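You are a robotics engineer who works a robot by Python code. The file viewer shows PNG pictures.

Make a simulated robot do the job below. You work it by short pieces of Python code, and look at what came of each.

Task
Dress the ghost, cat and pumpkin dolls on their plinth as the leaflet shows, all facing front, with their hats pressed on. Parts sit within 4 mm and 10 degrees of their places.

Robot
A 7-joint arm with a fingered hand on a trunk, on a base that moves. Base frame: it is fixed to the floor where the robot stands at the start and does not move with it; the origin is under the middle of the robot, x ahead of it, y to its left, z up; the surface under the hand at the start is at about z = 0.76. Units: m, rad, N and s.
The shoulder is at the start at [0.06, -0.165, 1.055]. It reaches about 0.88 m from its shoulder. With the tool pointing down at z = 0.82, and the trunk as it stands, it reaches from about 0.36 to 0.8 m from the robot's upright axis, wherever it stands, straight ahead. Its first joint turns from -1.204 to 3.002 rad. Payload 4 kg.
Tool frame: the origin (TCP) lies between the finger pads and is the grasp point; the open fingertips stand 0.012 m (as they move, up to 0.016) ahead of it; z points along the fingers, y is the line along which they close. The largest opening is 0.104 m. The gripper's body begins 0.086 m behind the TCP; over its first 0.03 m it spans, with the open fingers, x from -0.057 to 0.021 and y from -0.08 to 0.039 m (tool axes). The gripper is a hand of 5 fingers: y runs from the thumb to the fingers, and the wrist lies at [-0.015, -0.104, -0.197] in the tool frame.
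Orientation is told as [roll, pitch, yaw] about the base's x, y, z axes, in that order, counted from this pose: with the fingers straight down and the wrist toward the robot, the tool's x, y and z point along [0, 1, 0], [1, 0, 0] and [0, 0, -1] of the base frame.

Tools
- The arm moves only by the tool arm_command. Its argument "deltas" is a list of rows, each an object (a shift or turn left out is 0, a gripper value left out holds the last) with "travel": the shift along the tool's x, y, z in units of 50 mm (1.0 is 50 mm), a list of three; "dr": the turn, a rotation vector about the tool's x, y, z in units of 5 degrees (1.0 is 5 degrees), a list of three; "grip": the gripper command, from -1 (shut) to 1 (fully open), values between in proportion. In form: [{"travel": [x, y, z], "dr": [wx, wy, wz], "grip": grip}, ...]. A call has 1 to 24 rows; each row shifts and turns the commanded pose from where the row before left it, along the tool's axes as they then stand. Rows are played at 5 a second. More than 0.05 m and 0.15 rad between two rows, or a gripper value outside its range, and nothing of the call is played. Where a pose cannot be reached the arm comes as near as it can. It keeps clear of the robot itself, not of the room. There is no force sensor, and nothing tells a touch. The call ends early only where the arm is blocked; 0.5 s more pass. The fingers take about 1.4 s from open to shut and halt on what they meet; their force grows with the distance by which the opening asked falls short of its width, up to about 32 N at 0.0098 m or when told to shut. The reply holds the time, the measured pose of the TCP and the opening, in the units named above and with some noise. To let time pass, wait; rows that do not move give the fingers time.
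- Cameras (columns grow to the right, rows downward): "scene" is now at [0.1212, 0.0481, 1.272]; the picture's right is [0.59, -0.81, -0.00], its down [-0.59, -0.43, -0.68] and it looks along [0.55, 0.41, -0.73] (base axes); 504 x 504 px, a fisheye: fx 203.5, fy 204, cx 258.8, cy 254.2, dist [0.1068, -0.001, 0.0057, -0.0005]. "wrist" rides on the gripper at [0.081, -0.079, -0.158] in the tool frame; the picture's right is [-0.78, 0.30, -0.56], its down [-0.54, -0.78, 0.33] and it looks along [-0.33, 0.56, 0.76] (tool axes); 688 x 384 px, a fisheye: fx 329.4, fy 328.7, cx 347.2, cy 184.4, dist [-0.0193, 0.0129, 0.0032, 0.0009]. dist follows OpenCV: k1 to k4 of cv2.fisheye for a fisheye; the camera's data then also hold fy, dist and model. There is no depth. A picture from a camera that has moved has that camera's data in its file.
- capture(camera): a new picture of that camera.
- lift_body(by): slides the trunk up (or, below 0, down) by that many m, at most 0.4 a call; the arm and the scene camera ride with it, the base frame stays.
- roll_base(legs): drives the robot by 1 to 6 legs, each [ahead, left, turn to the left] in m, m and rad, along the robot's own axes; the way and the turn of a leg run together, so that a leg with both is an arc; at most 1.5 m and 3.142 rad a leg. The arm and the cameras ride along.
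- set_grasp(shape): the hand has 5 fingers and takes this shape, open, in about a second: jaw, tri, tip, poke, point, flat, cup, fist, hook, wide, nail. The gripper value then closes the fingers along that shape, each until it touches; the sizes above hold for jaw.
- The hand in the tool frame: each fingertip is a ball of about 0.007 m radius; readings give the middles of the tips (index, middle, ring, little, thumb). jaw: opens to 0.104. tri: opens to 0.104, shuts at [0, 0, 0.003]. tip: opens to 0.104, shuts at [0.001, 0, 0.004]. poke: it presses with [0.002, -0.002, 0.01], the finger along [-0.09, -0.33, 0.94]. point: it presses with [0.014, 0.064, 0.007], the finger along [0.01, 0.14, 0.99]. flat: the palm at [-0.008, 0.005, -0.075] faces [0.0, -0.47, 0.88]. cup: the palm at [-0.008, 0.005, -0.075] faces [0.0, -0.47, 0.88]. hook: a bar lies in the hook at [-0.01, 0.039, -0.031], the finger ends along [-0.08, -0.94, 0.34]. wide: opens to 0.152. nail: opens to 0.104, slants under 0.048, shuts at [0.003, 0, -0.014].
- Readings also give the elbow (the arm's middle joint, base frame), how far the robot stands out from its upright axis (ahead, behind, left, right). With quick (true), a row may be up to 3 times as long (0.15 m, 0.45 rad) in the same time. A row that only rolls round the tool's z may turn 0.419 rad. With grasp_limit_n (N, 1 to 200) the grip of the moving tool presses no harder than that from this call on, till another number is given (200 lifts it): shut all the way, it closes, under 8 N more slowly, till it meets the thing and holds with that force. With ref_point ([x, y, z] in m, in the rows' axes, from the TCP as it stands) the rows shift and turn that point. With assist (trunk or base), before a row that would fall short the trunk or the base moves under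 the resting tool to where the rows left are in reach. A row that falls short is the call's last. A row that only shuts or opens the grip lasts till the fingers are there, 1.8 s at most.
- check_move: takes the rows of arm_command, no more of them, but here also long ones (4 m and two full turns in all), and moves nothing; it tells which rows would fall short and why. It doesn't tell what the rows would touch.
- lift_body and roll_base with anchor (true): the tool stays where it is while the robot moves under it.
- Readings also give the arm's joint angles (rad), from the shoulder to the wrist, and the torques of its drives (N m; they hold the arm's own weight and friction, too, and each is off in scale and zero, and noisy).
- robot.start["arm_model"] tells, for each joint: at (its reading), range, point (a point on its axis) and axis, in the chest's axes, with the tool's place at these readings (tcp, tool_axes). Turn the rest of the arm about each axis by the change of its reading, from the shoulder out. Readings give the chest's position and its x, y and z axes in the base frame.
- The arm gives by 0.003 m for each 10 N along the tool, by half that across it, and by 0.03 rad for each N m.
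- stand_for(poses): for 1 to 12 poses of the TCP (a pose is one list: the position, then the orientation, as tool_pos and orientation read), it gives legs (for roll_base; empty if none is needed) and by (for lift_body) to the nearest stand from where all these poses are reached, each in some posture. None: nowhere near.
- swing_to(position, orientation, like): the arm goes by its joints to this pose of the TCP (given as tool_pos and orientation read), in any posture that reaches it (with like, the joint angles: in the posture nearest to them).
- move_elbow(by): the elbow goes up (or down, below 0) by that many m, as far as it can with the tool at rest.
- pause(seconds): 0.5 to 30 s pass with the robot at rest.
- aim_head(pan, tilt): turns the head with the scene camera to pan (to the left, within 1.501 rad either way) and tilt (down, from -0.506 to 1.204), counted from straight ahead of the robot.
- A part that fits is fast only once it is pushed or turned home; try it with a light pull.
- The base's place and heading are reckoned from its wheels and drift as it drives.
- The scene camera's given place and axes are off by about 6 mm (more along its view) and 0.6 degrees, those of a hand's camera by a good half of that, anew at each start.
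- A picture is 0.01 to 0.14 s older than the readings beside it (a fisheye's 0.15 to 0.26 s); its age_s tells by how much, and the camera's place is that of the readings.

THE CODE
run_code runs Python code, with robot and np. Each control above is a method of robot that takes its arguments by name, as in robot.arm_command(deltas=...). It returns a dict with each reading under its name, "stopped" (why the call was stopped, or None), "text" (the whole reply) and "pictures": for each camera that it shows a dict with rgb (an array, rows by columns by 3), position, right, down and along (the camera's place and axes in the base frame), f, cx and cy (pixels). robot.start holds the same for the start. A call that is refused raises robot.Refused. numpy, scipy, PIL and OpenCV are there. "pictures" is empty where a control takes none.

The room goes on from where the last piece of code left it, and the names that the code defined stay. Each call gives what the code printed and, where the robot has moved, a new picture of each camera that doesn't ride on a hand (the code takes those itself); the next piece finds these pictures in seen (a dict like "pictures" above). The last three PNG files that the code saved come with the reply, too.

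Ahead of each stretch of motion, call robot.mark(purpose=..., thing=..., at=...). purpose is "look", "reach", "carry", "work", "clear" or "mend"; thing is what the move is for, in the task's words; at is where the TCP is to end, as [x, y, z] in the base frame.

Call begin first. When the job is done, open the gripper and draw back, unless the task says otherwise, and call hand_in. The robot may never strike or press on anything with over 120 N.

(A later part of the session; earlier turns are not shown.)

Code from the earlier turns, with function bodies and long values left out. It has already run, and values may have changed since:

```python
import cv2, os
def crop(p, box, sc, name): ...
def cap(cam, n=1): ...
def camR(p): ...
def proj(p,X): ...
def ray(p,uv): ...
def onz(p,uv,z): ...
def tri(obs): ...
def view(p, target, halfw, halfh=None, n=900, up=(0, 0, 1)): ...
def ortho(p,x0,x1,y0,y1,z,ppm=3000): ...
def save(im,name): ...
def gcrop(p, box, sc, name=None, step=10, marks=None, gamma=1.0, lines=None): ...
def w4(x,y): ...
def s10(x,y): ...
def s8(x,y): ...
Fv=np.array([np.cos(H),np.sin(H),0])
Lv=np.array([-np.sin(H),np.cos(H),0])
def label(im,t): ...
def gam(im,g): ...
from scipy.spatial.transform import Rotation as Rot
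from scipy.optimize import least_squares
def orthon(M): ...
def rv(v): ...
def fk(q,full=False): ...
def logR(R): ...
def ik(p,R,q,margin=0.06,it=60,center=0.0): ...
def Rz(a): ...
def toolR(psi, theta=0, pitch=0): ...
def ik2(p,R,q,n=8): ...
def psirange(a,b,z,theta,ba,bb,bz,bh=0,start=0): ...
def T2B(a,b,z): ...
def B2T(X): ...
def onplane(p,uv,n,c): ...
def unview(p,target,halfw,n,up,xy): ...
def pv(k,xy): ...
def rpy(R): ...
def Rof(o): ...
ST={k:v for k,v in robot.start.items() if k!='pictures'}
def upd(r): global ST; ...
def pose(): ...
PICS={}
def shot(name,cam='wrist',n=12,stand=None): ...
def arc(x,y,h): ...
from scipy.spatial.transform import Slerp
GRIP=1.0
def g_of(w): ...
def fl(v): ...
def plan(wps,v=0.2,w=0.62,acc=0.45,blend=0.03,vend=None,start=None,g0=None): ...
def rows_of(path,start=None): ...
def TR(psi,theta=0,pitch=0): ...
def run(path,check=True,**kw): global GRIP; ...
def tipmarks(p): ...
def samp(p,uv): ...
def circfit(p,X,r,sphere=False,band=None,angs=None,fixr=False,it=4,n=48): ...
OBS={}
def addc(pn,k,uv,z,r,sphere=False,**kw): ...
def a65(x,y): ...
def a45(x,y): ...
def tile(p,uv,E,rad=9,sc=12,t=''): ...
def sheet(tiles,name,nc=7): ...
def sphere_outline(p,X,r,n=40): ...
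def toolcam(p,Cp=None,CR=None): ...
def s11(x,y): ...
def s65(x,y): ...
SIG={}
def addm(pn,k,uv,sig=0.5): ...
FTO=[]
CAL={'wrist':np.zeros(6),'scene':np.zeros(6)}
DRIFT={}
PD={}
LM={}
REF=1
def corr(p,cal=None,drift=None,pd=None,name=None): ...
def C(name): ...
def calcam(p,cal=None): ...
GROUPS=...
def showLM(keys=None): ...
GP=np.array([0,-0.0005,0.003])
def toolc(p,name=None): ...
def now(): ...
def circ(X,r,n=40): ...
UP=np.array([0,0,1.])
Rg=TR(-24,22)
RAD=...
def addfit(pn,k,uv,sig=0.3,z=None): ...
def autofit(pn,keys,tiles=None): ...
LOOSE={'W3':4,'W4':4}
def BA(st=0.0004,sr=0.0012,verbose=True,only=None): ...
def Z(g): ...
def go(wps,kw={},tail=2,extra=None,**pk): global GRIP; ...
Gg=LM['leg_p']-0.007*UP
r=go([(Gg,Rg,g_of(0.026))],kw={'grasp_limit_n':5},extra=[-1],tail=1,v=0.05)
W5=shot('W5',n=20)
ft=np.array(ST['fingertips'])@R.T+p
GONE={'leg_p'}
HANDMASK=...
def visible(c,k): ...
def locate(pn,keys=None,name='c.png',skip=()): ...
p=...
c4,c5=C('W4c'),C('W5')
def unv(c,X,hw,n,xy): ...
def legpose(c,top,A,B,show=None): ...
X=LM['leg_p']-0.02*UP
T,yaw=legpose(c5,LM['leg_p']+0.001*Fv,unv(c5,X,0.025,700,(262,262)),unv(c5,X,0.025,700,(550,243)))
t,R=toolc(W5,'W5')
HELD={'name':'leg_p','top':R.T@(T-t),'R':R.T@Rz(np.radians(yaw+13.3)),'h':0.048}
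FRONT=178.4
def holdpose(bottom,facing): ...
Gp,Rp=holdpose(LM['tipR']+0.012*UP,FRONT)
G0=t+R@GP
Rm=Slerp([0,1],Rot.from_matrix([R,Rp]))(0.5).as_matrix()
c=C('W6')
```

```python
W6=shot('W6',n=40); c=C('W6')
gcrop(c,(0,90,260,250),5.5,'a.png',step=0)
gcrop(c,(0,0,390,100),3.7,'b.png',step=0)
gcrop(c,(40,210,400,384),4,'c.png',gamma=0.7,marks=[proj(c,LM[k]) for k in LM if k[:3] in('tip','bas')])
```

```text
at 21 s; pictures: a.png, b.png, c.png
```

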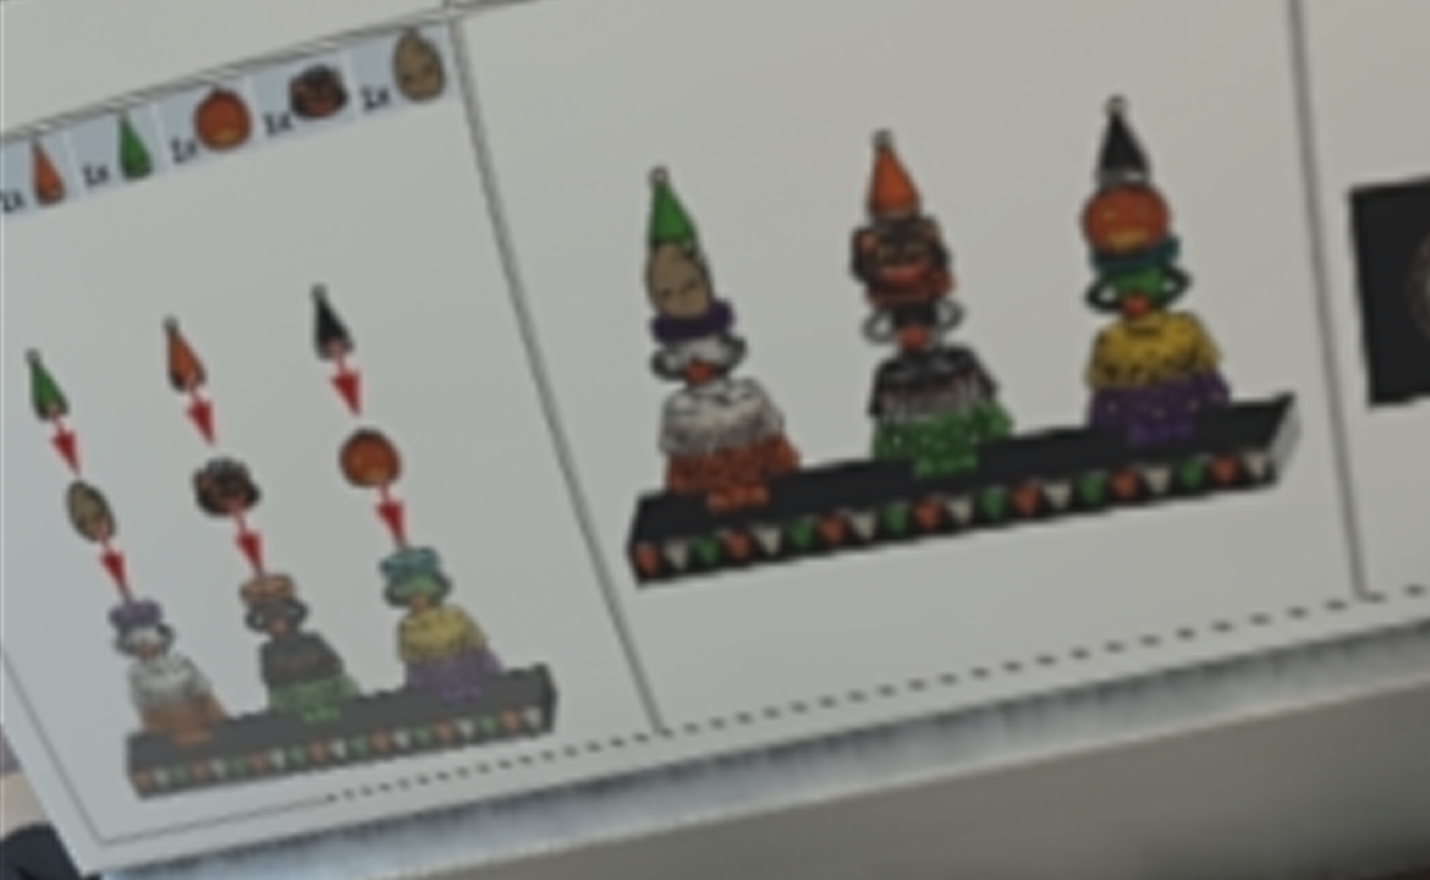

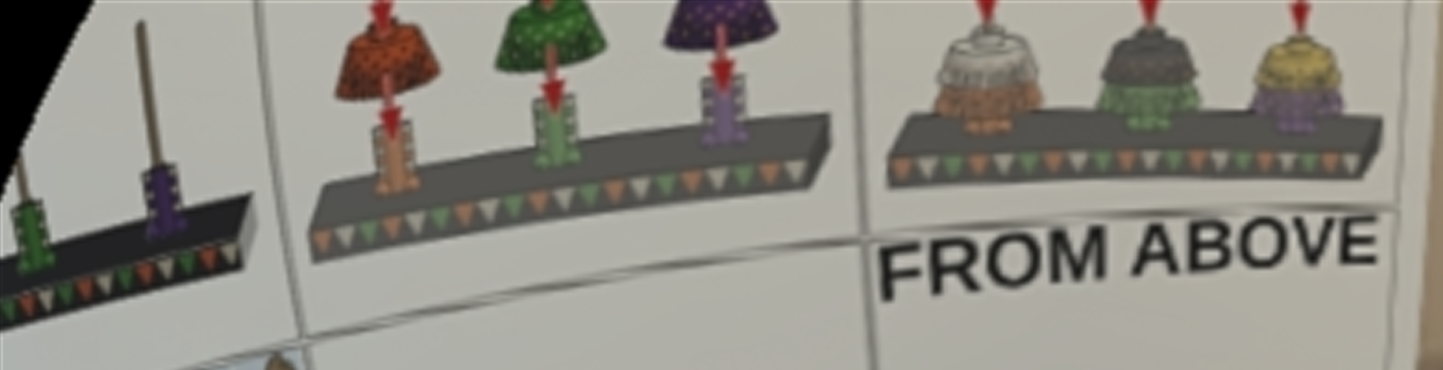

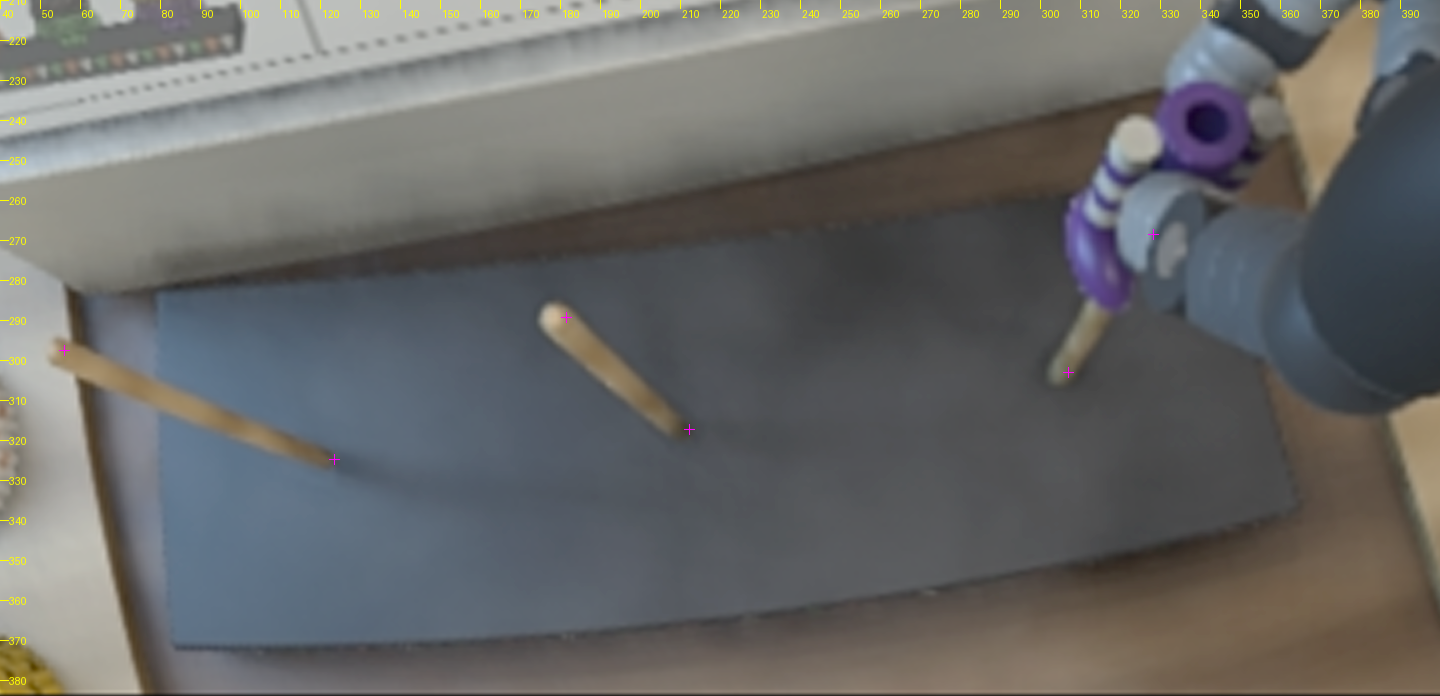

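```python
def cview(pn,X,rad=10,sc=9,t=''):
    c=C(pn); return tile(c,proj(c,X),None,rad=rad,sc=sc,t=pn+' '+t)
# rough leaflet plane from the dark rectangle's corners
rc={'BL':((80.2,13.4),(249.3,163.7)),'BR':((179.5,47.8),(368.3,145.5)),'TR':((193.5,13),(370,110))}
Q={k:tri([(C('W0'),a),(C('W6'),b)]) for k,(a,b) in rc.items()}
for k in Q: print(k,B2T(Q[k][0]),Q[k][1])
LO=Q['BR'][0]; LU=Rz(np.radians(-1.6))@(-Lv); v=Q['TR'][0]-LO; v-=LU*(v@LU); LVv=v/np.linalg.norm(v); print('slope',np.degrees(np.arcsin(LVv[2])))
def leafpt(u,v): return LO+np.asarray(u)[...,None]*LU+np.asarray(v)[...,None]*LVv
def leafimg(c,ppm=2500):
    U,V=np.meshgrid(np.arange(-0.41,0.04,1/ppm),np.arange(0.27,-0.07,-1/ppm)); uv=proj(c,leafpt(U,V)).astype(np.float32)
    return cv2.remap(c['rgb'],uv[...,0],uv[...,1],cv2.INTER_CUBIC)
save(np.vstack([np.hstack([leafimg(C(a),1500) for a in r]) for r in (('W6','S2'),('W2','S0'))]),'a.png')
```

```text
BL [0.6871 0.2217 0.8982] [array([-0.24,  0.35]), array([ 0.04, -0.46])]
BR [0.6923 0.0987 0.9002] [array([-0.28,  0.4 ]), array([ 0.05, -0.47])]
TR [0.7121 0.1    0.9335] [array([-0.26,  0.37]), array([ 0.05, -0.43])]
slope 59.38079611262554
at 21 s; pictures: a.png
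```

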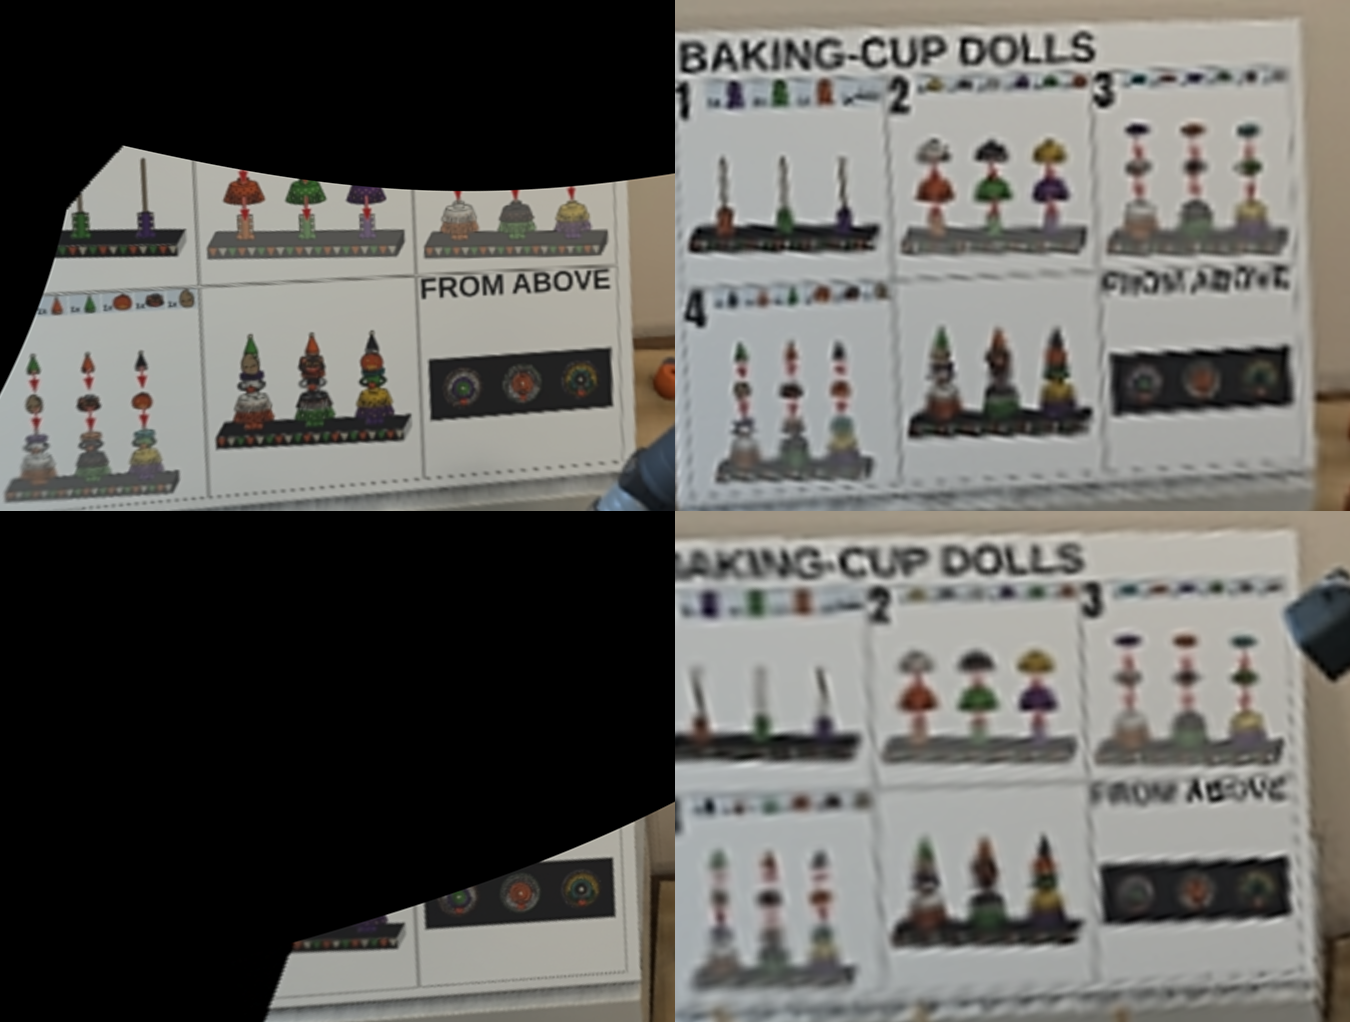

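```python
LU=Rz(np.radians(2.5))@(-Lv); v=Q['TR'][0]-LO; v-=LU*(v@LU); LVv=v/np.linalg.norm(v); LN=np.cross(LU,LVv)
PPM=2500
def onleaf(c,uv): return onplane(c,uv,LN,LO@LN)
def patch(c,X,hw,ppm=PPM,e=None):
    e1,e2=(LU,LVv) if e is None else e
    t=np.arange(-int(hw*ppm),int(hw*ppm)+1)/ppm; U,V=np.meshgrid(t,-t); uv=proj(c,X+U[...,None]*e1+V[...,None]*e2)
    h,w=c['rgb'].shape[:2]; ok=(uv[...,0]>0.5)&(uv[...,0]<w-1.5)&(uv[...,1]>0.5)&(uv[...,1]<h-1.5)
    uv=uv.astype(np.float32); im=cv2.remap(c['rgb'].astype(np.float32),uv[...,0],uv[...,1],cv2.INTER_CUBIC)
    if c['cam']=='wrist': ok&=np.hypot(uv[...,0]-347,uv[...,1]-184)<368
    return im,ok
FEAT={}  # name -> (reference picture, uv, half width, plane axes)
def pxsize(c,X): return np.linalg.norm(X-c['position'])/c['f']
def match(pn,k,search=0.005,thr=0.85):
    rp,uv,hw,e=FEAT[k]; cr=C(rp); c=C(pn); e1,e2=(LU,LVv) if e is None else e; nrm=np.cross(e1,e2)
    X=LM[k] if k in LM else onleaf(cr,uv); Xr=onplane(cr,uv,nrm,X@nrm)
    T,_=patch(cr,Xr,hw,e=e); I,ok=patch(c,X,hw+search,e=e); m=int(round((I.shape[0]-T.shape[0])/2))
    if not ok[m:-m,m:-m].all(): return None
    s2=(pxsize(c,X)**2-pxsize(cr,X)**2)*(0.7*PPM)**2
    if s2>0.2: T=cv2.GaussianBlur(T,(0,0),np.sqrt(s2))
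    elif s2<-0.2: I=cv2.GaussianBlur(I,(0,0),np.sqrt(-s2))
    M=cv2.matchTemplate(I,T,cv2.TM_CCOEFF_NORMED); j,i=np.unravel_index(M.argmax(),M.shape)
    if M[j,i]<thr or min(i,j)<1 or max(i,j)>=M.shape[0]-1: return None
    g=np.array([M[j,i+1]-M[j,i-1],M[j+1,i]-M[j-1,i]])/2; xy=(M[j+1,i+1]+M[j-1,i-1]-M[j+1,i-1]-M[j-1,i+1])/4
    Hh=np.array([[M[j,i+1]+M[j,i-1]-2*M[j,i],xy],[xy,M[j+1,i]+M[j-1,i]-2*M[j,i]]]); d=np.clip(-np.linalg.solve(Hh,g),-1,1)
    return proj(c,X+(i+d[0]-m)/PPM*e1-(j+d[1]-m)/PPM*e2),M[j,i]
refs=[(249.3,163.7),(368.3,145.5),(370,110),(246.5,125),(270,141),(311,135),(348.5,131),(243,74),(282,70),(318,66),(365,65),(244,45),(371,43),(265,22),(311,22),(351,24),
      (222,42),(88,62),(106,45),(150,37),(196,30),(64,63),(44,57),(40,112),(58,107),(76,102),(122,131),(162,124),(204,118),(126,147),(164,137),(205,130),(131,170),(170,163),(211,157),(118,188),(232,172),(34,158),(60,150),(41,179),(67,174),(98,217),(50,205),(79,200)]
for i,uv in enumerate(refs): FEAT['lf%d'%i]=('W6',np.array(uv,float),0.011,None); addm('W6','lf%d'%i,uv,0.2)
def matchall(pn,search=0.005,thr=0.85,sig=None):
    n=0
    for k in FEAT:
        if FEAT[k][0]==pn: continue
        OBS.pop((pn,k),None); r=match(pn,k,search,thr)
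        if r is not None: addm(pn,k,r[0],sig or (0.25 if PICS[pn]['cam']=='wrist' else 0.3)); n+=1
    return n
for pn in ['W0','W2','W3','S0','S2']: print(pn,matchall(pn,0.012))
# stick outlines
AXO={}
def stickfit(pn,s,zs,band=0.0035):
    c=C(pn); X0=LM['tip'+s]; a=X0-c['position']; e=np.cross(a,UP); e/=np.linalg.norm(e); out=[]; rad=[]
    for z in zs:
        X=np.array([X0[0],X0[1],z]); t=np.linspace(-0.003-band,0.003+band,131); dz=np.linspace(-0.006,0.006,7)
        I=samp(c,proj(c,X+t[None,:,None]*e+dz[:,None,None]*UP)).mean(0); f=I[:,0]-I[:,2]; 
        pk=np.percentile(f,85); bl,br=f[:8].mean(),f[-8:].mean(); j=np.argmax(cv2.blur(f[:,None],(1,41)).ravel())
        if pk-max(bl,br)<12: continue
        g=np.linalg.norm(np.gradient(I,axis=0),axis=1)
        i=j
        while i>0 and f[i]>(f[j]+bl)/2: i-=1
        k=j
        while k<130 and f[k]>(f[j]+br)/2: k+=1
        if i==0 or k==130: continue
        tl=np.interp((f[j]+bl)/2,f[i:i+2],t[i:i+2]); tr=np.interp((f[j]+br)/2,f[k:k-2:-1],t[k:k-2:-1])
        out.append((z,proj(c,X+(tl+tr)/2*e),proj(c,X+0.001*e)-proj(c,X),proj(c,X+0.001*UP)-proj(c,X))); rad.append(((tr-tl)/2,(tl+tr)/2))
    return out,np.round(np.array(rad)*1e3,2).T
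for s,zs in [('L',np.arange(0.80,0.89,0.015)),('M',np.arange(0.81,0.91,0.015)),('R',[0.805,0.82,0.83])]: print(s,stickfit('W6',s,zs)[1])
print(stickfit('W0','R',np.arange(0.80,0.91,0.015))[1]); print(stickfit('W2','R',np.arange(0.80,0.91,0.015))[1])
```

```text
W0 4
W2 6
W3 2
S0 40
S2 42
L [[ 2.81  2.82  2.86  2.83  2.86  2.9 ]
 [-0.68 -0.78 -0.79 -0.79 -0.76 -0.73]]
M [[ 2.76  2.75  2.75  2.81  2.87  2.85  2.85]
 [-1.88 -1.83 -1.82 -1.77 -1.76 -1.71 -1.71]]
R [[ 2.75  2.69  2.71]
 [-1.3  -1.08 -1.08]]
[[ 2.99  3.    3.05  3.01  3.01  3.05  3.02  2.96]
 [-0.05  0.03  0.12  0.05  0.05  0.11  0.11  0.09]]
[[2.91 2.97 2.96 2.95 2.97 2.99 3.03 2.93]
 [0.13 0.22 0.25 0.23 0.19 0.14 0.15 0.05]]
at 21 s; pictures: none, as the robot has not moved
```

```python
def addstick(pn,s,zs):
    out,info=stickfit(pn,s,zs); L=[]
    for z,uv,de,du in out:
        n=np.array([-du[1],du[0]]); n/=np.linalg.norm(n); L.append((z,uv,n))
    AXO[(pn,s)]=L; return info
def BA(st=0.0007,sr=0.001,verbose=True,only=None,iters=4):
    global LO,LU,LVv,LN
    from collections import Counter
    cnt=Counter(k for _,k in OBS); names=sorted(k for k in cnt if cnt[k]>=2); pn=sorted({a for a,k in OBS if k in names})
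    stands=sorted({PICS[a]['stand'] for a in pn}-{REF})
    for k in names:
        if k not in LM: LM[k]=tri([(C(a),uv) for (a,kk),uv in OBS.items() if kk==k])[0]
    x0=np.concatenate([CAL['wrist'],CAL['scene']]+[DRIFT.get(s,np.zeros(3)) for s in stands]+[PD.get(a,np.zeros(6)) for a in pn]+[LM[k] for k in names])
    o1=12+3*len(stands); o2=o1+6*len(pn); ki={k:i for i,k in enumerate(names)}
    per={a:[k for (b,k) in OBS if b==a and k in ki] for a in pn}
    lf=[ki[k] for k in names if k[:2]=='lf']
    if lf:
        Lf=x0[o2:].reshape(-1,3)[lf]-LO; A=np.c_[np.ones(len(lf)),Lf@LU,Lf@LVv]; Pm=np.eye(len(lf))-A@np.linalg.pinv(A)
    def pic(i,a,x):
        p=PICS[a]; dr=np.zeros(3) if p['stand']==REF else x[12+3*stands.index(p['stand']):][:3]
        return corr(p,x[:6] if p['cam']=='wrist' else x[6:12],dr,x[o1+6*i:][:6])
    Wp=1/(np.array([[st]*3+[sr]*3])*np.array([LOOSE.get(a,1) for a in pn])[:,None]).ravel()
    def pri(x):
        L=x[o2:].reshape(-1,3); res=[x[:3]/0.0025,x[3:6]/0.005,x[6:9]/0.005,x[9:12]/0.008,x[o1:o2]*Wp]
        for j in range(len(stands)): res.append(x[12+3*j:][:3]/[0.02,0.02,0.03])
        for g in GROUPS:
            z=np.array([L[ki[k],2] for k in g if k in ki])
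            if len(z)>1: res.append((z-z.mean())/0.0002)
        for s in 'LMR': res.append((L[ki['tip'+s],:2]-L[ki['base'+s],:2])/0.0001)
        res.append((L[ki['tipL'],:2]+L[ki['tipR'],:2]-2*L[ki['tipM'],:2])/0.0002)
        if lf: res.append(Pm@(L[lf]@LN)/0.0002)
        return np.concatenate(res)
    x=x0.copy(); n=len(x); h=1e-6; r0=pri(x); Jp=np.stack([(pri(x+h*e)-r0)/h for e in np.eye(n)],1); Hp=Jp.T@Jp
    for it in range(iters):
        Hs=Hp.copy(); rp=pri(x); g=Jp.T@rp; cost=rp@rp; m=len(rp); D={}
        ff=lambda c:np.concatenate([(proj(calcam(PICS[a],c),ft)-uv)/sg for a,ft,uv,sg in FTO])
        e=ff(x[:6]); J=np.stack([(ff(x[:6]+h*d)-e)/h for d in np.eye(6)],1); Hs[:6,:6]+=J.T@J; g[:6]+=J.T@e; cost+=e@e; m+=len(e)
        L=x[o2:].reshape(-1,3)
        for i,a in enumerate(pn):
            p=PICS[a]; c=pic(i,a,x); ix=[ki[k] for k in per[a]]; X=[L[j] for j in ix]; uv=[OBS[(a,k)] for k in per[a]]; Wm=[np.eye(2)/SIG.get((a,k),0.3) for k in per[a]]; nm=list(per[a])
            for s in 'LMR':
                for z,u,nv in AXO.get((a,s),[]):
                    j=ki['tip'+s]; ix.append(j); X.append([L[j,0],L[j,1],z]); uv.append(u); Wm.append(np.array([nv/0.25,[0,0]])); nm.append('ax'+s)
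            X=np.array(X); uv=np.array(uv); Wm=np.array(Wm); ix=np.array(ix); u=proj(c,X); e=u-uv
            cols=list(range(0,6) if p['cam']=='wrist' else range(6,12))+list(range(o1+6*i,o1+6*i+6))
            if p['stand']!=REF: j=12+3*stands.index(p['stand']); cols+=[j,j+1,j+2]
            J=np.zeros((len(X),2,n))
            for cc in cols:
                xx=x.copy(); xx[cc]+=h; J[:,:,cc]=(proj(pic(i,a,xx),X)-u)/h
            for d in range(3): J[np.arange(len(X)),:,o2+3*ix+d]=(proj(c,X+h*np.eye(3)[d])-u)/h
            ew=np.einsum('nij,nj->ni',Wm,e); D[a]=(nm,e,ew); w=1/np.sqrt(1+(np.linalg.norm(ew,axis=1)/2.5)**2)
            J=np.einsum('nij,njk->nik',Wm*w[:,None,None],J).reshape(-1,n); ew=(ew*w[:,None]).ravel(); nz=np.flatnonzero(np.abs(J).sum(0)); J=J[:,nz]
            Hs[np.ix_(nz,nz)]+=J.T@J; g[nz]+=J.T@ew; cost+=ew@ew; m+=len(ew)
        x=x-np.linalg.solve(Hs,g)
    CAL['wrist']=x[:6]; CAL['scene']=x[6:12]
    for j,s in enumerate(stands): DRIFT[s]=x[12+3*j:][:3]
    for i,a in enumerate(pn): PD[a]=x[o1+6*i:][:6]
    for k in names: LM[k]=x[o2+3*ki[k]:][:3]
    if lf:
        Lf=x[o2:].reshape(-1,3)[lf]; mu=Lf.mean(0); nn=np.linalg.svd(Lf-mu)[2][2]; LN=nn*np.sign(nn@LN); LO=LO-LN*((LO-mu)@LN); LU=np.cross(UP,LN); LU/=np.linalg.norm(LU); LVv=np.cross(LN,LU)
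    BA.cov=np.linalg.inv(Hs); sd=np.sqrt(np.diag(BA.cov)); BA.sd={k:sd[o2+3*ki[k]:][:3] for k in names}
    if verbose:
        print('cost',round(cost,1),'dof',m-n,'wrist',np.round(x[:6]*1e3,1),'+-',np.round(sd[:6]*1e3,1)); print('scene',np.round(x[6:12]*1e3,1),'drift',{s:np.round(v*1e3,1) for s,v in DRIFT.items()})
        for a in (only or pn):
            nm,e,ew=D[a]; print(a,len(nm),'rms/sig %.2f'%np.sqrt((ew**2).mean()),np.round(PD[a]*1e3,1),[(k,np.round(ee,1).tolist()) for k,ee,w in zip(nm,e,ew) if np.abs(w).max()>3])
addstick('W6','L',np.arange(0.80,0.89,0.015)); addstick('W6','M',np.arange(0.81,0.91,0.015)); addstick('W6','R',[0.805,0.82,0.83])
for pn in ('W0','W2'): addstick(pn,'R',np.arange(0.80,0.91,0.015))
def c4x(x,y): return (40+x/4,210+y/4)
addm('W6','tipM',c4x(554,316),0.4); addm('W6','tipL',c4x(60,350),0.8); addm('W6','baseR',c4x(1060,373),0.6); addm('W6','baseM',c4x(677,428),0.7); addm('W6','baseL',c4x(329,461),0.8)
addm('W6','plFL',c4x(174,647),0.5); addm('W6','plBL',c4x(157,292),0.6); addm('W6','plFR',c4x(1299,503),0.6)
addm('W0','plFR',(93.6,234),0.7); addm('W0','plBR',(128,149.5),0.6); addm('S2','plBL',s65(605,231),0.6); addm('S2','plBR',s65(1290,113),0.6); addm('S2','plFL',s65(616,432),0.7); addm('S0','plFL',s8(554,428),0.7); addm('S0','plBR',s8(1333,494),0.6)
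GROUPS[8]+=['plFL','plBL','plFR','plBR']
addm('W6','trayFL',(403.5,367),0.8)
tl=[addfit('W6',k,uv) for k,uv in {'hat_g':(429.3,348),'head_o':(403.5,123.3),'tor_w':(435,121.5)}.items()]+[addfit('W6','cup_w',(12,316),0.5)]
BA()
for pn in ['W0','W2','W3','S0','S2']: matchall(pn)
BA(); showLM([k for k in LM if k[:2] in('ti','ba','pl')]); sheet(tl,'a.png',4)
print('leaflet',B2T(LO),B2T(LU),B2T(LVv))
```

```text
cost 104.5 dof 524 wrist [-0.3  0.2 -1.6  3.2  5.3 -1.3] +- [0.4 0.5 1.1 1.4 1.4 2.1]
scene [-3.6  0.9 -2.  -3.2  8.7 -7.3] drift {0: array([-0.8, -0.2, -3. ])}
S0 70 rms/sig 0.47 [ 0.3 -0.1  0.1  0.  -0.2 -0.5] []
S2 72 rms/sig 0.40 [-0.2  0.4 -0.1 -0.1  0.2  0.5] []
W0 33 rms/sig 0.43 [-0.3  0.1 -0.4 -0.3 -0.   0.4] []
W2 29 rms/sig 0.34 [-0.2  0.4  0.4  0.7  0.  -0.1] []
W3 17 rms/sig 0.40 [ 1.3 -0.5 -1.1 -1.8  0.6  1.5] []
W4 13 rms/sig 0.22 [-0.  -0.4  2.6  1.3  0.1 -0.2] []
W4c 13 rms/sig 0.27 [ 0.9 -0.3 -0.7 -0.2 -0.3 -0.1] []
W5 11 rms/sig 0.28 [-0.7  0.4  0.   0.1  0.4  0.1] []
W6 73 rms/sig 0.34 [ 0.2 -0.9  0.5 -0.4 -0.2 -0.3] []
cost 104.6 dof 524 wrist [-0.3  0.2 -1.6  3.2  5.3 -1.3] +- [0.4 0.5 1.1 1.4 1.4 2.1]
scene [-3.6  0.9 -2.  -3.2  8.7 -7.3] drift {0: array([-0.8, -0.2, -3. ])}
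S0 70 rms/sig 0.47 [ 0.3 -0.1  0.1 -0.  -0.2 -0.5] []
S2 72 rms/sig 0.40 [-0.2  0.4 -0.1 -0.1  0.2  0.5] []
W0 33 rms/sig 0.43 [-0.3  0.1 -0.4 -0.3 -0.   0.4] []
W2 29 rms/sig 0.34 [-0.2  0.4  0.4  0.7 -0.  -0.1] []
W3 17 rms/sig 0.40 [ 1.3 -0.5 -1.1 -1.7  0.6  1.6] []
W4 13 rms/sig 0.22 [-0.  -0.4  2.6  1.3  0.1 -0.2] []
W4c 13 rms/sig 0.27 [ 0.9 -0.3 -0.7 -0.2 -0.3 -0.1] []
W5 11 rms/sig 0.28 [-0.7  0.4  0.   0.1  0.4  0.1] []
W6 73 rms/sig 0.34 [ 0.2 -0.8  0.5 -0.5 -0.2 -0.3] []
baseL [0.5741 0.4009 0.7809] [1.1 1.1 1.6]
baseM [0.571  0.2906 0.7809] [0.9 0.8 1.6]
baseR [0.5678 0.1803 0.7809] [0.8 0.7 1.5]
tipL [0.5741 0.4009 0.9231] [1.  1.1 1.3]
tipM [0.571  0.2906 0.9232] [0.9 0.8 1.3]
tipR [0.5678 0.1802 0.9232] [0.8 0.7 1.3]
plBL [0.6297 0.4592 0.7809] [1.4 1.5 1.6]
plBR [0.6202 0.1201 0.7809] [1.1 1.  1.6]
plFL [0.5217 0.4612 0.7809] [1.3 1.4 1.6]
plFR [0.5131 0.1226 0.7809] [1.  0.9 1.6]
leaflet [0.692  0.0986 0.9004] [ 0.0588 -0.9983  0.    ] [0.4981 0.0294 0.8666]
at 21 s; pictures: a.png
```

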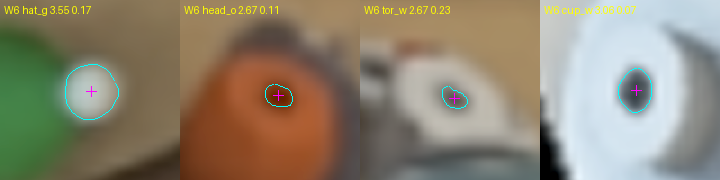

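```python
c5=C('W5'); c6=C('W6')
T,yaw=legpose(c5,LM['leg_p']+0.001*Fv,(324.7,244.5),(358,239.7))
t,R=toolc(W5,'W5'); HELD={'name':'leg_p','top':R.T@(T-t),'R':R.T@Rz(np.radians(yaw+13.3)),'h':0.048}; print('top in tool',HELD['top'],'uv',proj(c5,T))
t,R=toolc(W6,'W6'); T6=t+R@HELD['top']; T6m,yaw6=legpose(c6,T6,(324.3,245.5),(357.5,239)); print('uv',proj(c6,T6m),'slip',B2T(T6m-T6)*1e3)
ax=R@HELD['R']@UP; print('axis',B2T(ax),'bottom - tip (mm)',B2T(T6m-HELD['h']*ax-LM['tipR'])*1e3)
print(W5['st']['fingertips'][0],W5['st']['fingertips'][4],ST['fingertips'][0],ST['fingertips'][4])
A=gcrop(W5,(300,220,370,295),10,gamma=0.75); B=gcrop(W6,(300,220,370,295),10,gamma=0.75)
save(np.hstack([A,B]),'a.png')
save(np.dstack([A[...,1],B[...,1],B[...,1]]),'b.png')
```

```text
hole [ 0.5932 -0.1408  0.8116] mid-hole [-0.03  0.07 -2.  ] span 20.15 facing 188.6
top in tool [ 0.0026  0.0005 -0.003 ] uv [342.2118 240.6306]
hole [0.5678 0.1815 0.9839] mid-hole [-0.1  -0.07 -2.  ] span 20.39 facing 178.6
uv [341.697  240.6067] slip [0.0737 0.2957 0.    ]
axis [-0.0036 -0.0025  1.    ] bottom - tip (mm) [ 0.0929  1.3991 12.6998]
[0.0008, 0.0102, 0.0036] [0.0005, -0.0139, 0.0026] [0.0008, 0.0102, 0.0036] [0.0006, -0.015, 0.0034]
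at 21 s; pictures: a.png, b.png
```

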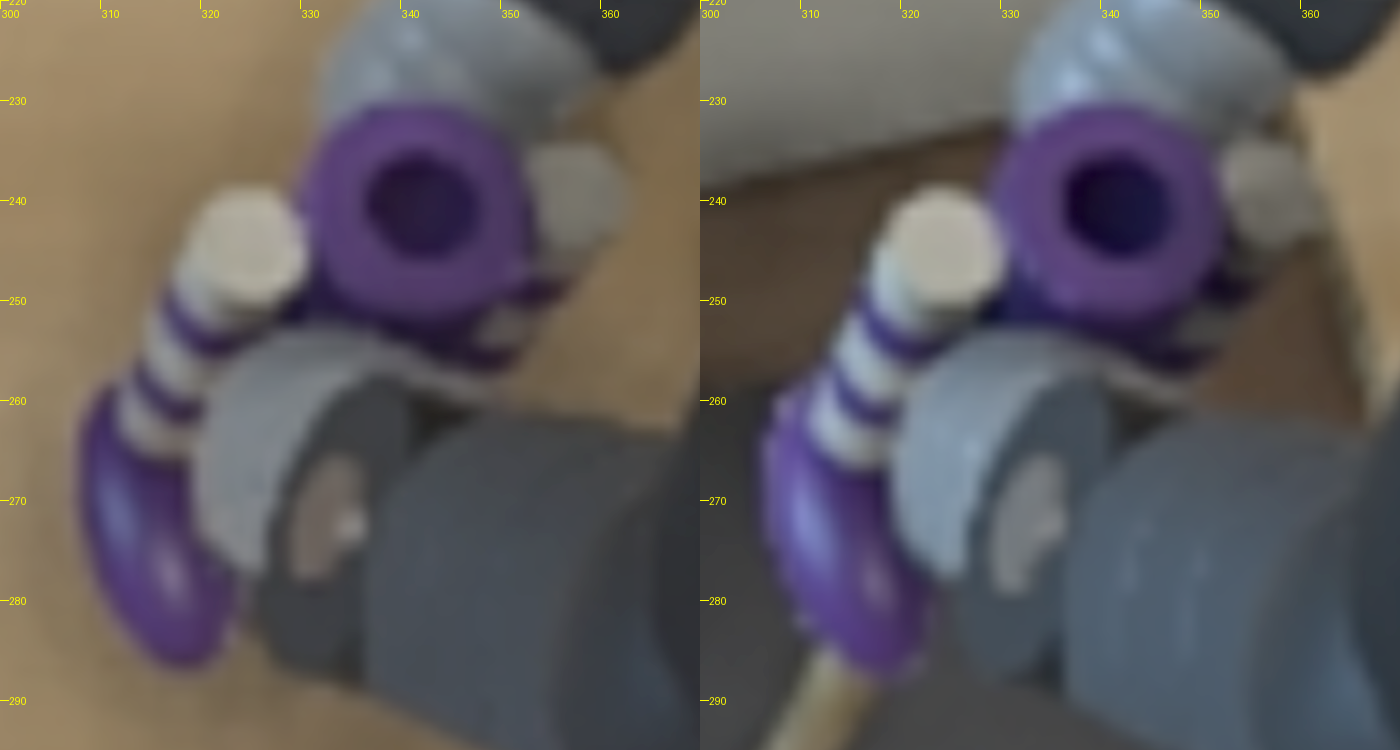

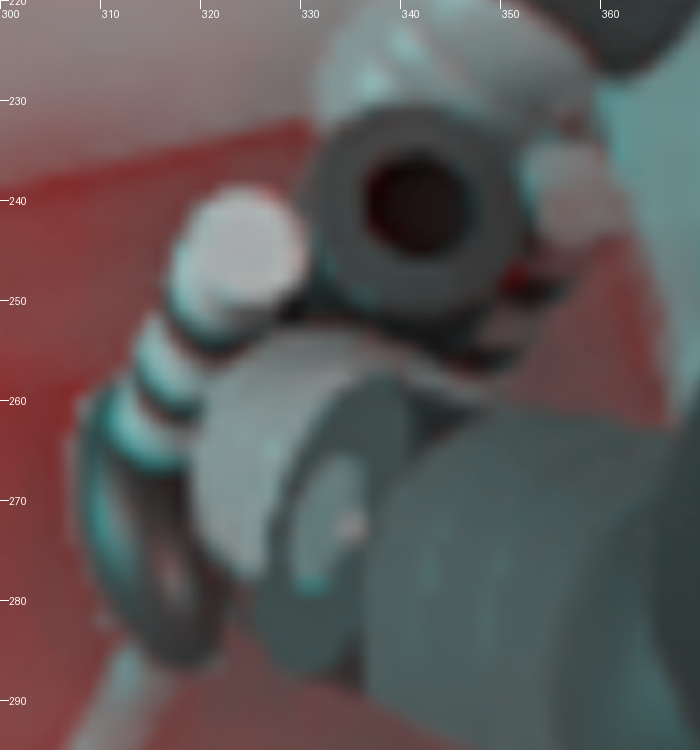

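```python
CUR=None
def go(wps,kw={},tail=2,extra=None,**pk):
    global GRIP,CUR
    st=toolc(PICS[CUR],CUR) if CUR else now()
    path=plan([(np.array(g)-R@GP,R,gr) for g,R,gr in wps],start=st,**pk)
    rows=rows_of(path,start=st); rows+=[Z(g) for g in (extra or [])]; rows+=[Z(rows[-1]['grip'])]*tail
    nch=int(np.ceil(len(rows)/24)); per=int(np.ceil(len(rows)/nch))
    for i in range(0,len(rows),per):
        c=robot.check_move(deltas=rows[i:i+per])
        if 'every row is in reach' not in c['text']: print('CHECK:',c['text']); raise RuntimeError('check')
        CUR=None
        r=upd(robot.arm_command(deltas=rows[i:i+per],**kw)); GRIP=rows[i:i+per][-1]['grip']
        if r.get('stopped'): print(r['text']); raise RuntimeError('stopped')
    p,R=now(); print('rows',len(rows),'G at',B2T(p+R@GP),'err mm',np.round(B2T(p+R@GP-wps[-1][0])*1000,1),'w',ST['width'],'q',np.round(ST['joint angles'],2),'elbow',B2T(np.array(ST['elbow'])).round(2))
    return r
def pnp(pn,st=0.0008,sr=0.0012,verbose=True):
    p=PICS[pn]; ks=[k for (a,k) in OBS if a==pn and k in LM]
    X=[LM[k] for k in ks]; uv=[OBS[(pn,k)] for k in ks]; Wm=[np.eye(2)/SIG.get((pn,k),0.3) for k in ks]; nm=list(ks)
    for s in 'LMR':
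        for z,u,nv in AXO.get((pn,s),[]):
            X.append([LM['tip'+s][0],LM['tip'+s][1],z]); uv.append(u); Wm.append(np.array([nv/0.25,[0,0]])); nm.append('ax'+s)
    if not X: print(pn,'no features'); PD[pn]=np.zeros(6); return
    X=np.array(X); uv=np.array(uv); Wm=np.array(Wm); lo=LOOSE.get(pn,1)
    ew=lambda x:np.einsum('nij,nj->ni',Wm,proj(corr(p,pd=x),X)-uv)
    def f(x):
        e=ew(x); return np.r_[(e/(1+(np.linalg.norm(e,axis=1,keepdims=True)/2.0)**2)**0.4).ravel(),x[:3]/st/lo,x[3:]/sr/lo]
    sol=least_squares(f,PD.get(pn,np.zeros(6)),x_scale=1e-3,diff_step=None); PD[pn]=sol.x; e=ew(sol.x)
    sd=np.sqrt(np.diag(np.linalg.inv(sol.jac.T@sol.jac)))
    if verbose: print(pn,'n',len(X),'rms/sig %.2f'%np.sqrt((e**2).mean()),'pd',np.round(sol.x*1e3,1),'sd',np.round(sd[:3]*1e3,2),'out',[(k,np.round(w,0).tolist()) for k,w in zip(nm,e) if np.abs(w).max()>3])
def inhand(c,X,m=5):
    uv=proj(c,X); return (not(4<uv[0]<683 and 4<uv[1]<379)) or cv2.pointPolygonTest(HANDMASK,(float(uv[0]),float(uv[1])),True)>-m
LEVEL={'L':0.781,'M':0.781,'R':0.781}
def stickz(c,s):
    zs=[]
    for z in np.arange(LEVEL[s]+0.018,0.912,0.012):
        X=np.array([LM['tip'+s][0],LM['tip'+s][1],z])
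        if not inhand(c,X,8) and np.linalg.norm(proj(c,X+0.012*UP)-proj(c,X))>1.2 and np.linalg.norm(proj(c,X)-proj(c,LM['tip'+s]))>4 and np.linalg.norm(proj(c,X)-proj(c,np.r_[X[:2],LEVEL[s]]))>4: zs.append(z)
    return zs
NP=[6]
def look(sticks='',parts=True,n=16,leaf=True,skip=()):
    global CUR
    NP[0]+=1; pn='W%d'%NP[0]; shot(pn,n=n); tiles=[]
    for it in range(2):
        c=C(pn)
        if leaf:
            for k in FEAT:
                OBS.pop((pn,k),None)
                if k in LM and not inhand(c,LM[k],14) and (c['position']-LM[k])@LN/np.linalg.norm(c['position']-LM[k])>0.25:
                    r=match(pn,k,0.005 if it==0 else 0.002)
                    if r is not None: addm(pn,k,r[0],0.25)
        if parts: tiles=[addfit(pn,k,proj(c,LM[k])) for k in LM if k[:3] in RAD and k not in GONE and k not in skip and visible(c,k) and not hidden(c,LM[k])]
        if it==1:
            for s in sticks: addstick(pn,s,stickz(c,s))
        pnp(pn,verbose=it==1)
    CUR=pn; look.tiles=tiles
    return C(pn)
def hidden(c,X):
    d=X-c['position']; den=d@LN
    if abs(den)<1e-9: return False
    t=((LO-c['position'])@LN)/den
    if 0<t<1:
        Y=c['position']+t*d-LO
        if -0.42<Y@LU<0.022 and -0.06<Y@LVv<0.28: return True
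    return False
def grip_now():
    t,R=toolc(PICS[CUR],CUR); return t+R@GP,R
CUR='W6'; G,R=grip_now()
go([(G-0.0017*Lv-0.0097*UP,R,-1)],v=0.05)
c=look('LMR'); t,R=toolc(PICS[CUR],CUR); T6=t+R@HELD['top']; T6m,yaw6=legpose(c,T6,(324.3,245.5),(357.5,239))
ax=R@HELD['R']@UP; print('axis',B2T(ax),'bottom - tip (mm)',B2T(T6m-HELD['h']*ax-LM['tipR'])*1e3)
```

```text
rows 4 G at [0.5676 0.1806 0.967 ] err mm [ 0.8  0.6 -0.6] w 0.0098 q [ 1.46  1.24 -1.1   2.34 -2.03  1.57 -1.41] elbow [ 0.27 -0.1   1.05]
W7 n 64 rms/sig 0.21 pd [-0.7 -0.2  0.   1.2  1.5  0.9] sd [0.17 0.17 0.13] out []
hole [0.5675 0.1814 0.9734] mid-hole [ 0.06  0.1  -2.  ] span 20.13 facing 176.7
axis [-0.0028 -0.0039  1.    ] bottom - tip (mm) [-0.1473  1.3277  2.2506]
at 22 s; pictures: scene
```

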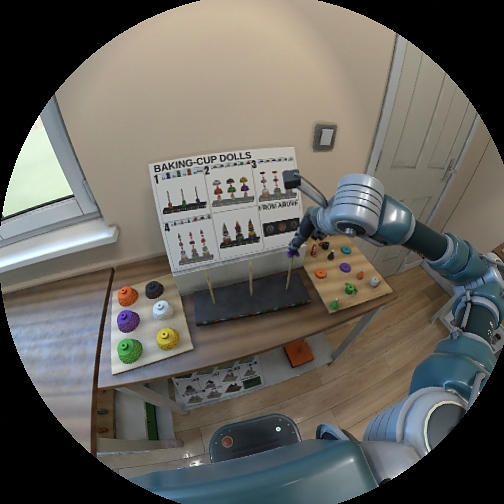

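```python
def cmpr(nms):
    for nm in nms:
        p=PICS[nm]; t,R=toolc(p,nm); t2,R2=toolc(p); tr=np.array(p['st']['tool_pos']); Rr=Rof(p['st']['orientation'])
        ca=orthon(np.array(p['st']['chest axes']).T); tf,Rf=fk(np.array(p['st']['joint angles'])); tf=ca@tf+p['st']['chest position']
        print(nm,'true',B2T(t),'reading-true',np.round(B2T(tr-t)*1e3,1),np.round(B2T(logR(Rr@R.T))*1e3,1),'camdata-true',np.round(B2T(t2-t)*1e3,1),'fk-true',np.round(B2T(tf-t)*1e3,1))
cmpr(['W0','W2','W4c','W5','W6','W7'])
print(PICS['W6']['st']['joint angles'],PICS['W7']['st']['joint angles'])
A=gcrop(W6,(295,220,365,310),9,gamma=0.75); B=gcrop(PICS['W7'],(295,220,365,310),9,gamma=0.75)
save(np.hstack([A,B]),'a.png')
```

```text
W0 true [ 0.5171 -0.0555  1.0027] reading-true [ 0.9 -0.5  0.6] [ 0.8 -1.   2.2] camdata-true [ 0.3 -0.1  0.4] fk-true [-1.4  2.   1.5]
W2 true [ 0.5177 -0.0494  1.0026] reading-true [ 1.  -0.2 -0. ] [ 1.5 -0.5  0.1] camdata-true [ 0.1 -0.5 -0.4] fk-true [-1.7  1.   1.5]
W4c true [ 0.5911 -0.1414  0.8114] reading-true [ 0.   1.2 -0.5] [ 0.7 -2.3 -0. ] camdata-true [-0.8  0.5  0.7] fk-true [-2.1  2.   2.9]
W5 true [ 0.5923 -0.1417  0.8079] reading-true [0.2 1.7 0.6] [-0.6 -0.8  0.3] camdata-true [ 0.7 -0.6 -0. ] fk-true [-2.2  1.4  3.5]
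W6 true [0.5666 0.1805 0.9801] reading-true [-0.1  0.  -1.2] [-1.6 -1.8 -2.5] camdata-true [ 0.   1.  -0.6] fk-true [-2.5  3.  -0.5]
W7 true [0.5665 0.1797 0.9697] reading-true [-0.6  0.9 -0.1] [-1.9 -1.  -1.6] camdata-true [ 0.9 -0.3  0.1] fk-true [-2.6  2.6  0.4]
[1.489, 1.23, -1.091, 2.328, -2.004, 1.592, -1.419] [1.464, 1.244, -1.1, 2.339, -2.028, 1.567, -1.414]
at 22 s; pictures: a.png
```

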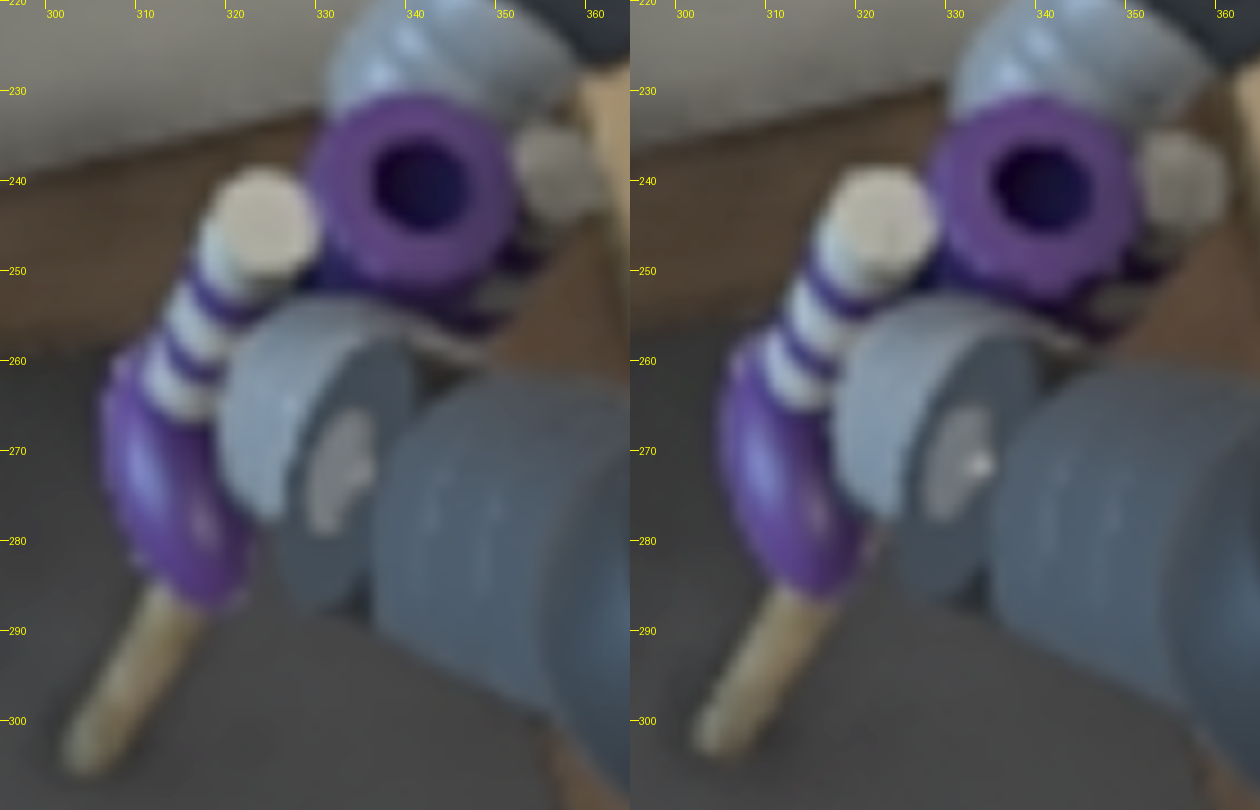

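```python
def shift(a,b,box):
    x0,y0,x1,y1=box; A=a['rgb'][y0:y1,x0:x1].mean(2).astype(np.float32); B=b['rgb'][y0:y1,x0:x1].mean(2).astype(np.float32)
    M=np.eye(2,3,dtype=np.float32); cc,M=cv2.findTransformECC(A,B,M,cv2.MOTION_TRANSLATION,(3,100,1e-5),None,1); return np.round(M[:,2],2)
for a,b in [('W4c','W5'),('W5','W6'),('W6','W7')]: print('flange',shift(PICS[a],PICS[b],(525,305,560,340)),'palm',shift(PICS[a],PICS[b],(430,212,470,260)))
G,R=grip_now(); d=-0.0014*Lv
robot.mark(purpose='carry',thing='purple legs',at=fl(G+d-0.143*UP))
go([(G+d,R,-1),(G+d-0.017*UP,R,-1)],v=0.025,blend=0.001)
c=look('LMR'); t,R=toolc(PICS[CUR],CUR); T6=t+R@HELD['top']; T6m,yaw6=legpose(c,T6,(323.3,245.5),(356.5,239))
print('top - tip (mm)',B2T(T6m-LM['tipR'])*1e3)
A=gcrop(PICS['W7'],(295,220,365,310),9,gamma=0.75); B=gcrop(PICS[CUR],(295,220,365,310),9,gamma=0.75)
save(np.hstack([A,B]),'a.png')
```

```text
flange [-0.01  0.01] palm [-0.23 -0.09]
flange [-0.03 -0.03] palm [-0.48  0.53]
flange [ 0.   -0.01] palm [ 0.11 -0.01]
rows 6 G at [0.5671 0.1784 0.9502] err mm [ 0.4 -1.2  0.3] w 0.0098 q [ 1.42  1.26 -1.12  2.35 -2.07  1.53 -1.4 ] elbow [ 0.27 -0.1   1.05]
W8 n 59 rms/sig 0.23 pd [-0.1  0.5 -0.   1.3  1.1  0.5] sd [0.17 0.16 0.13] out []
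hole [0.5678 0.1796 0.9566] mid-hole [ 0.11  0.05 -2.  ] span 20.16 facing 176.8
top - tip (mm) [ 0.0123 -0.6179 33.3791]
at 23 s; pictures: scene, a.png
```

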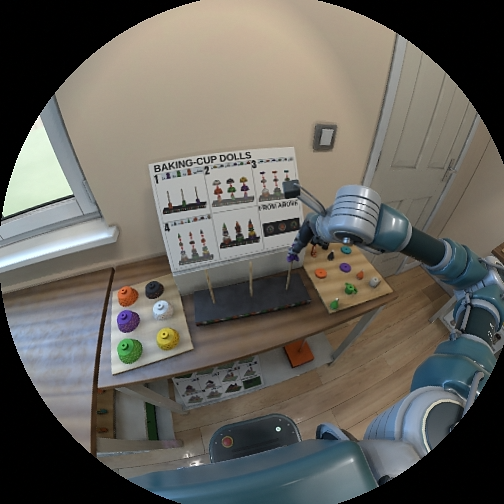

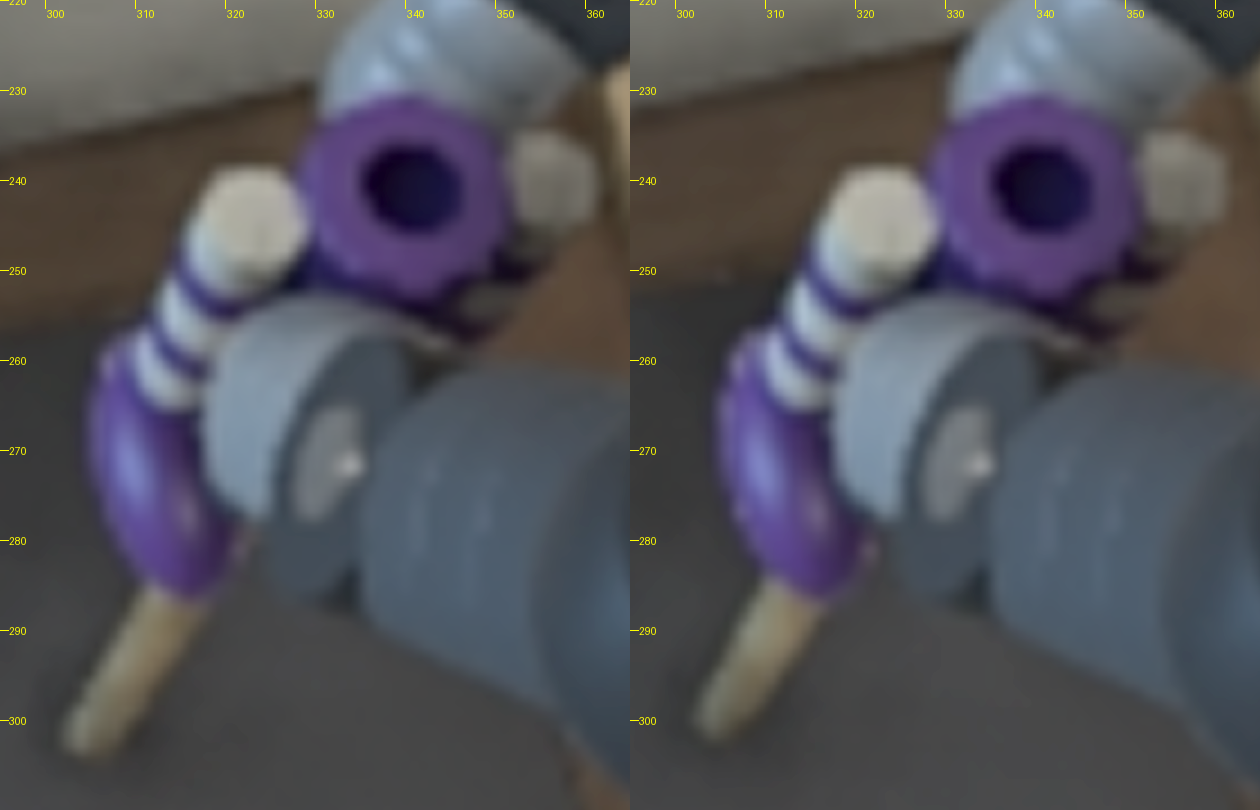

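```python
G,R=grip_now(); d=0.0004*Lv
R2=Rz(np.radians(1.0))@R
go([(G+d-0.092*UP,R2,-1)],v=0.07,acc=0.25,vend=0.15)
c=look('LM'); t,R=toolc(PICS[CUR],CUR); T6=t+R@HELD['top']; print('top - tip (mm)',B2T(T6-LM['tipR'])*1e3)
gcrop(c,(230,100,500,340),5,'a.png',gamma=0.75,step=20,marks=[proj(c,LM['tipR']+dz*UP) for dz in (0,0.01,0.02,0.03,0.04)])
S=shot('S7','scene'); gcrop(S,(240,190,380,310),8,'b.png',gamma=0.8)
```

```text
rows 11 G at [0.5676 0.179  0.8595] err mm [ 0.6 -0.6  1.5] w 0.0098 q [ 1.2   1.3  -1.24  2.38 -2.34  1.33 -1.33] elbow [ 0.25 -0.1   1.02]
W9 n 30 rms/sig 0.25 pd [-0.3 -0.2 -1.   0.7  1.4  1.9] sd [0.15 0.15 0.15] out []
top - tip (mm) [  0.2161  -1.5361 -58.276 ]
at 26 s; pictures: scene, a.png, b.png
```

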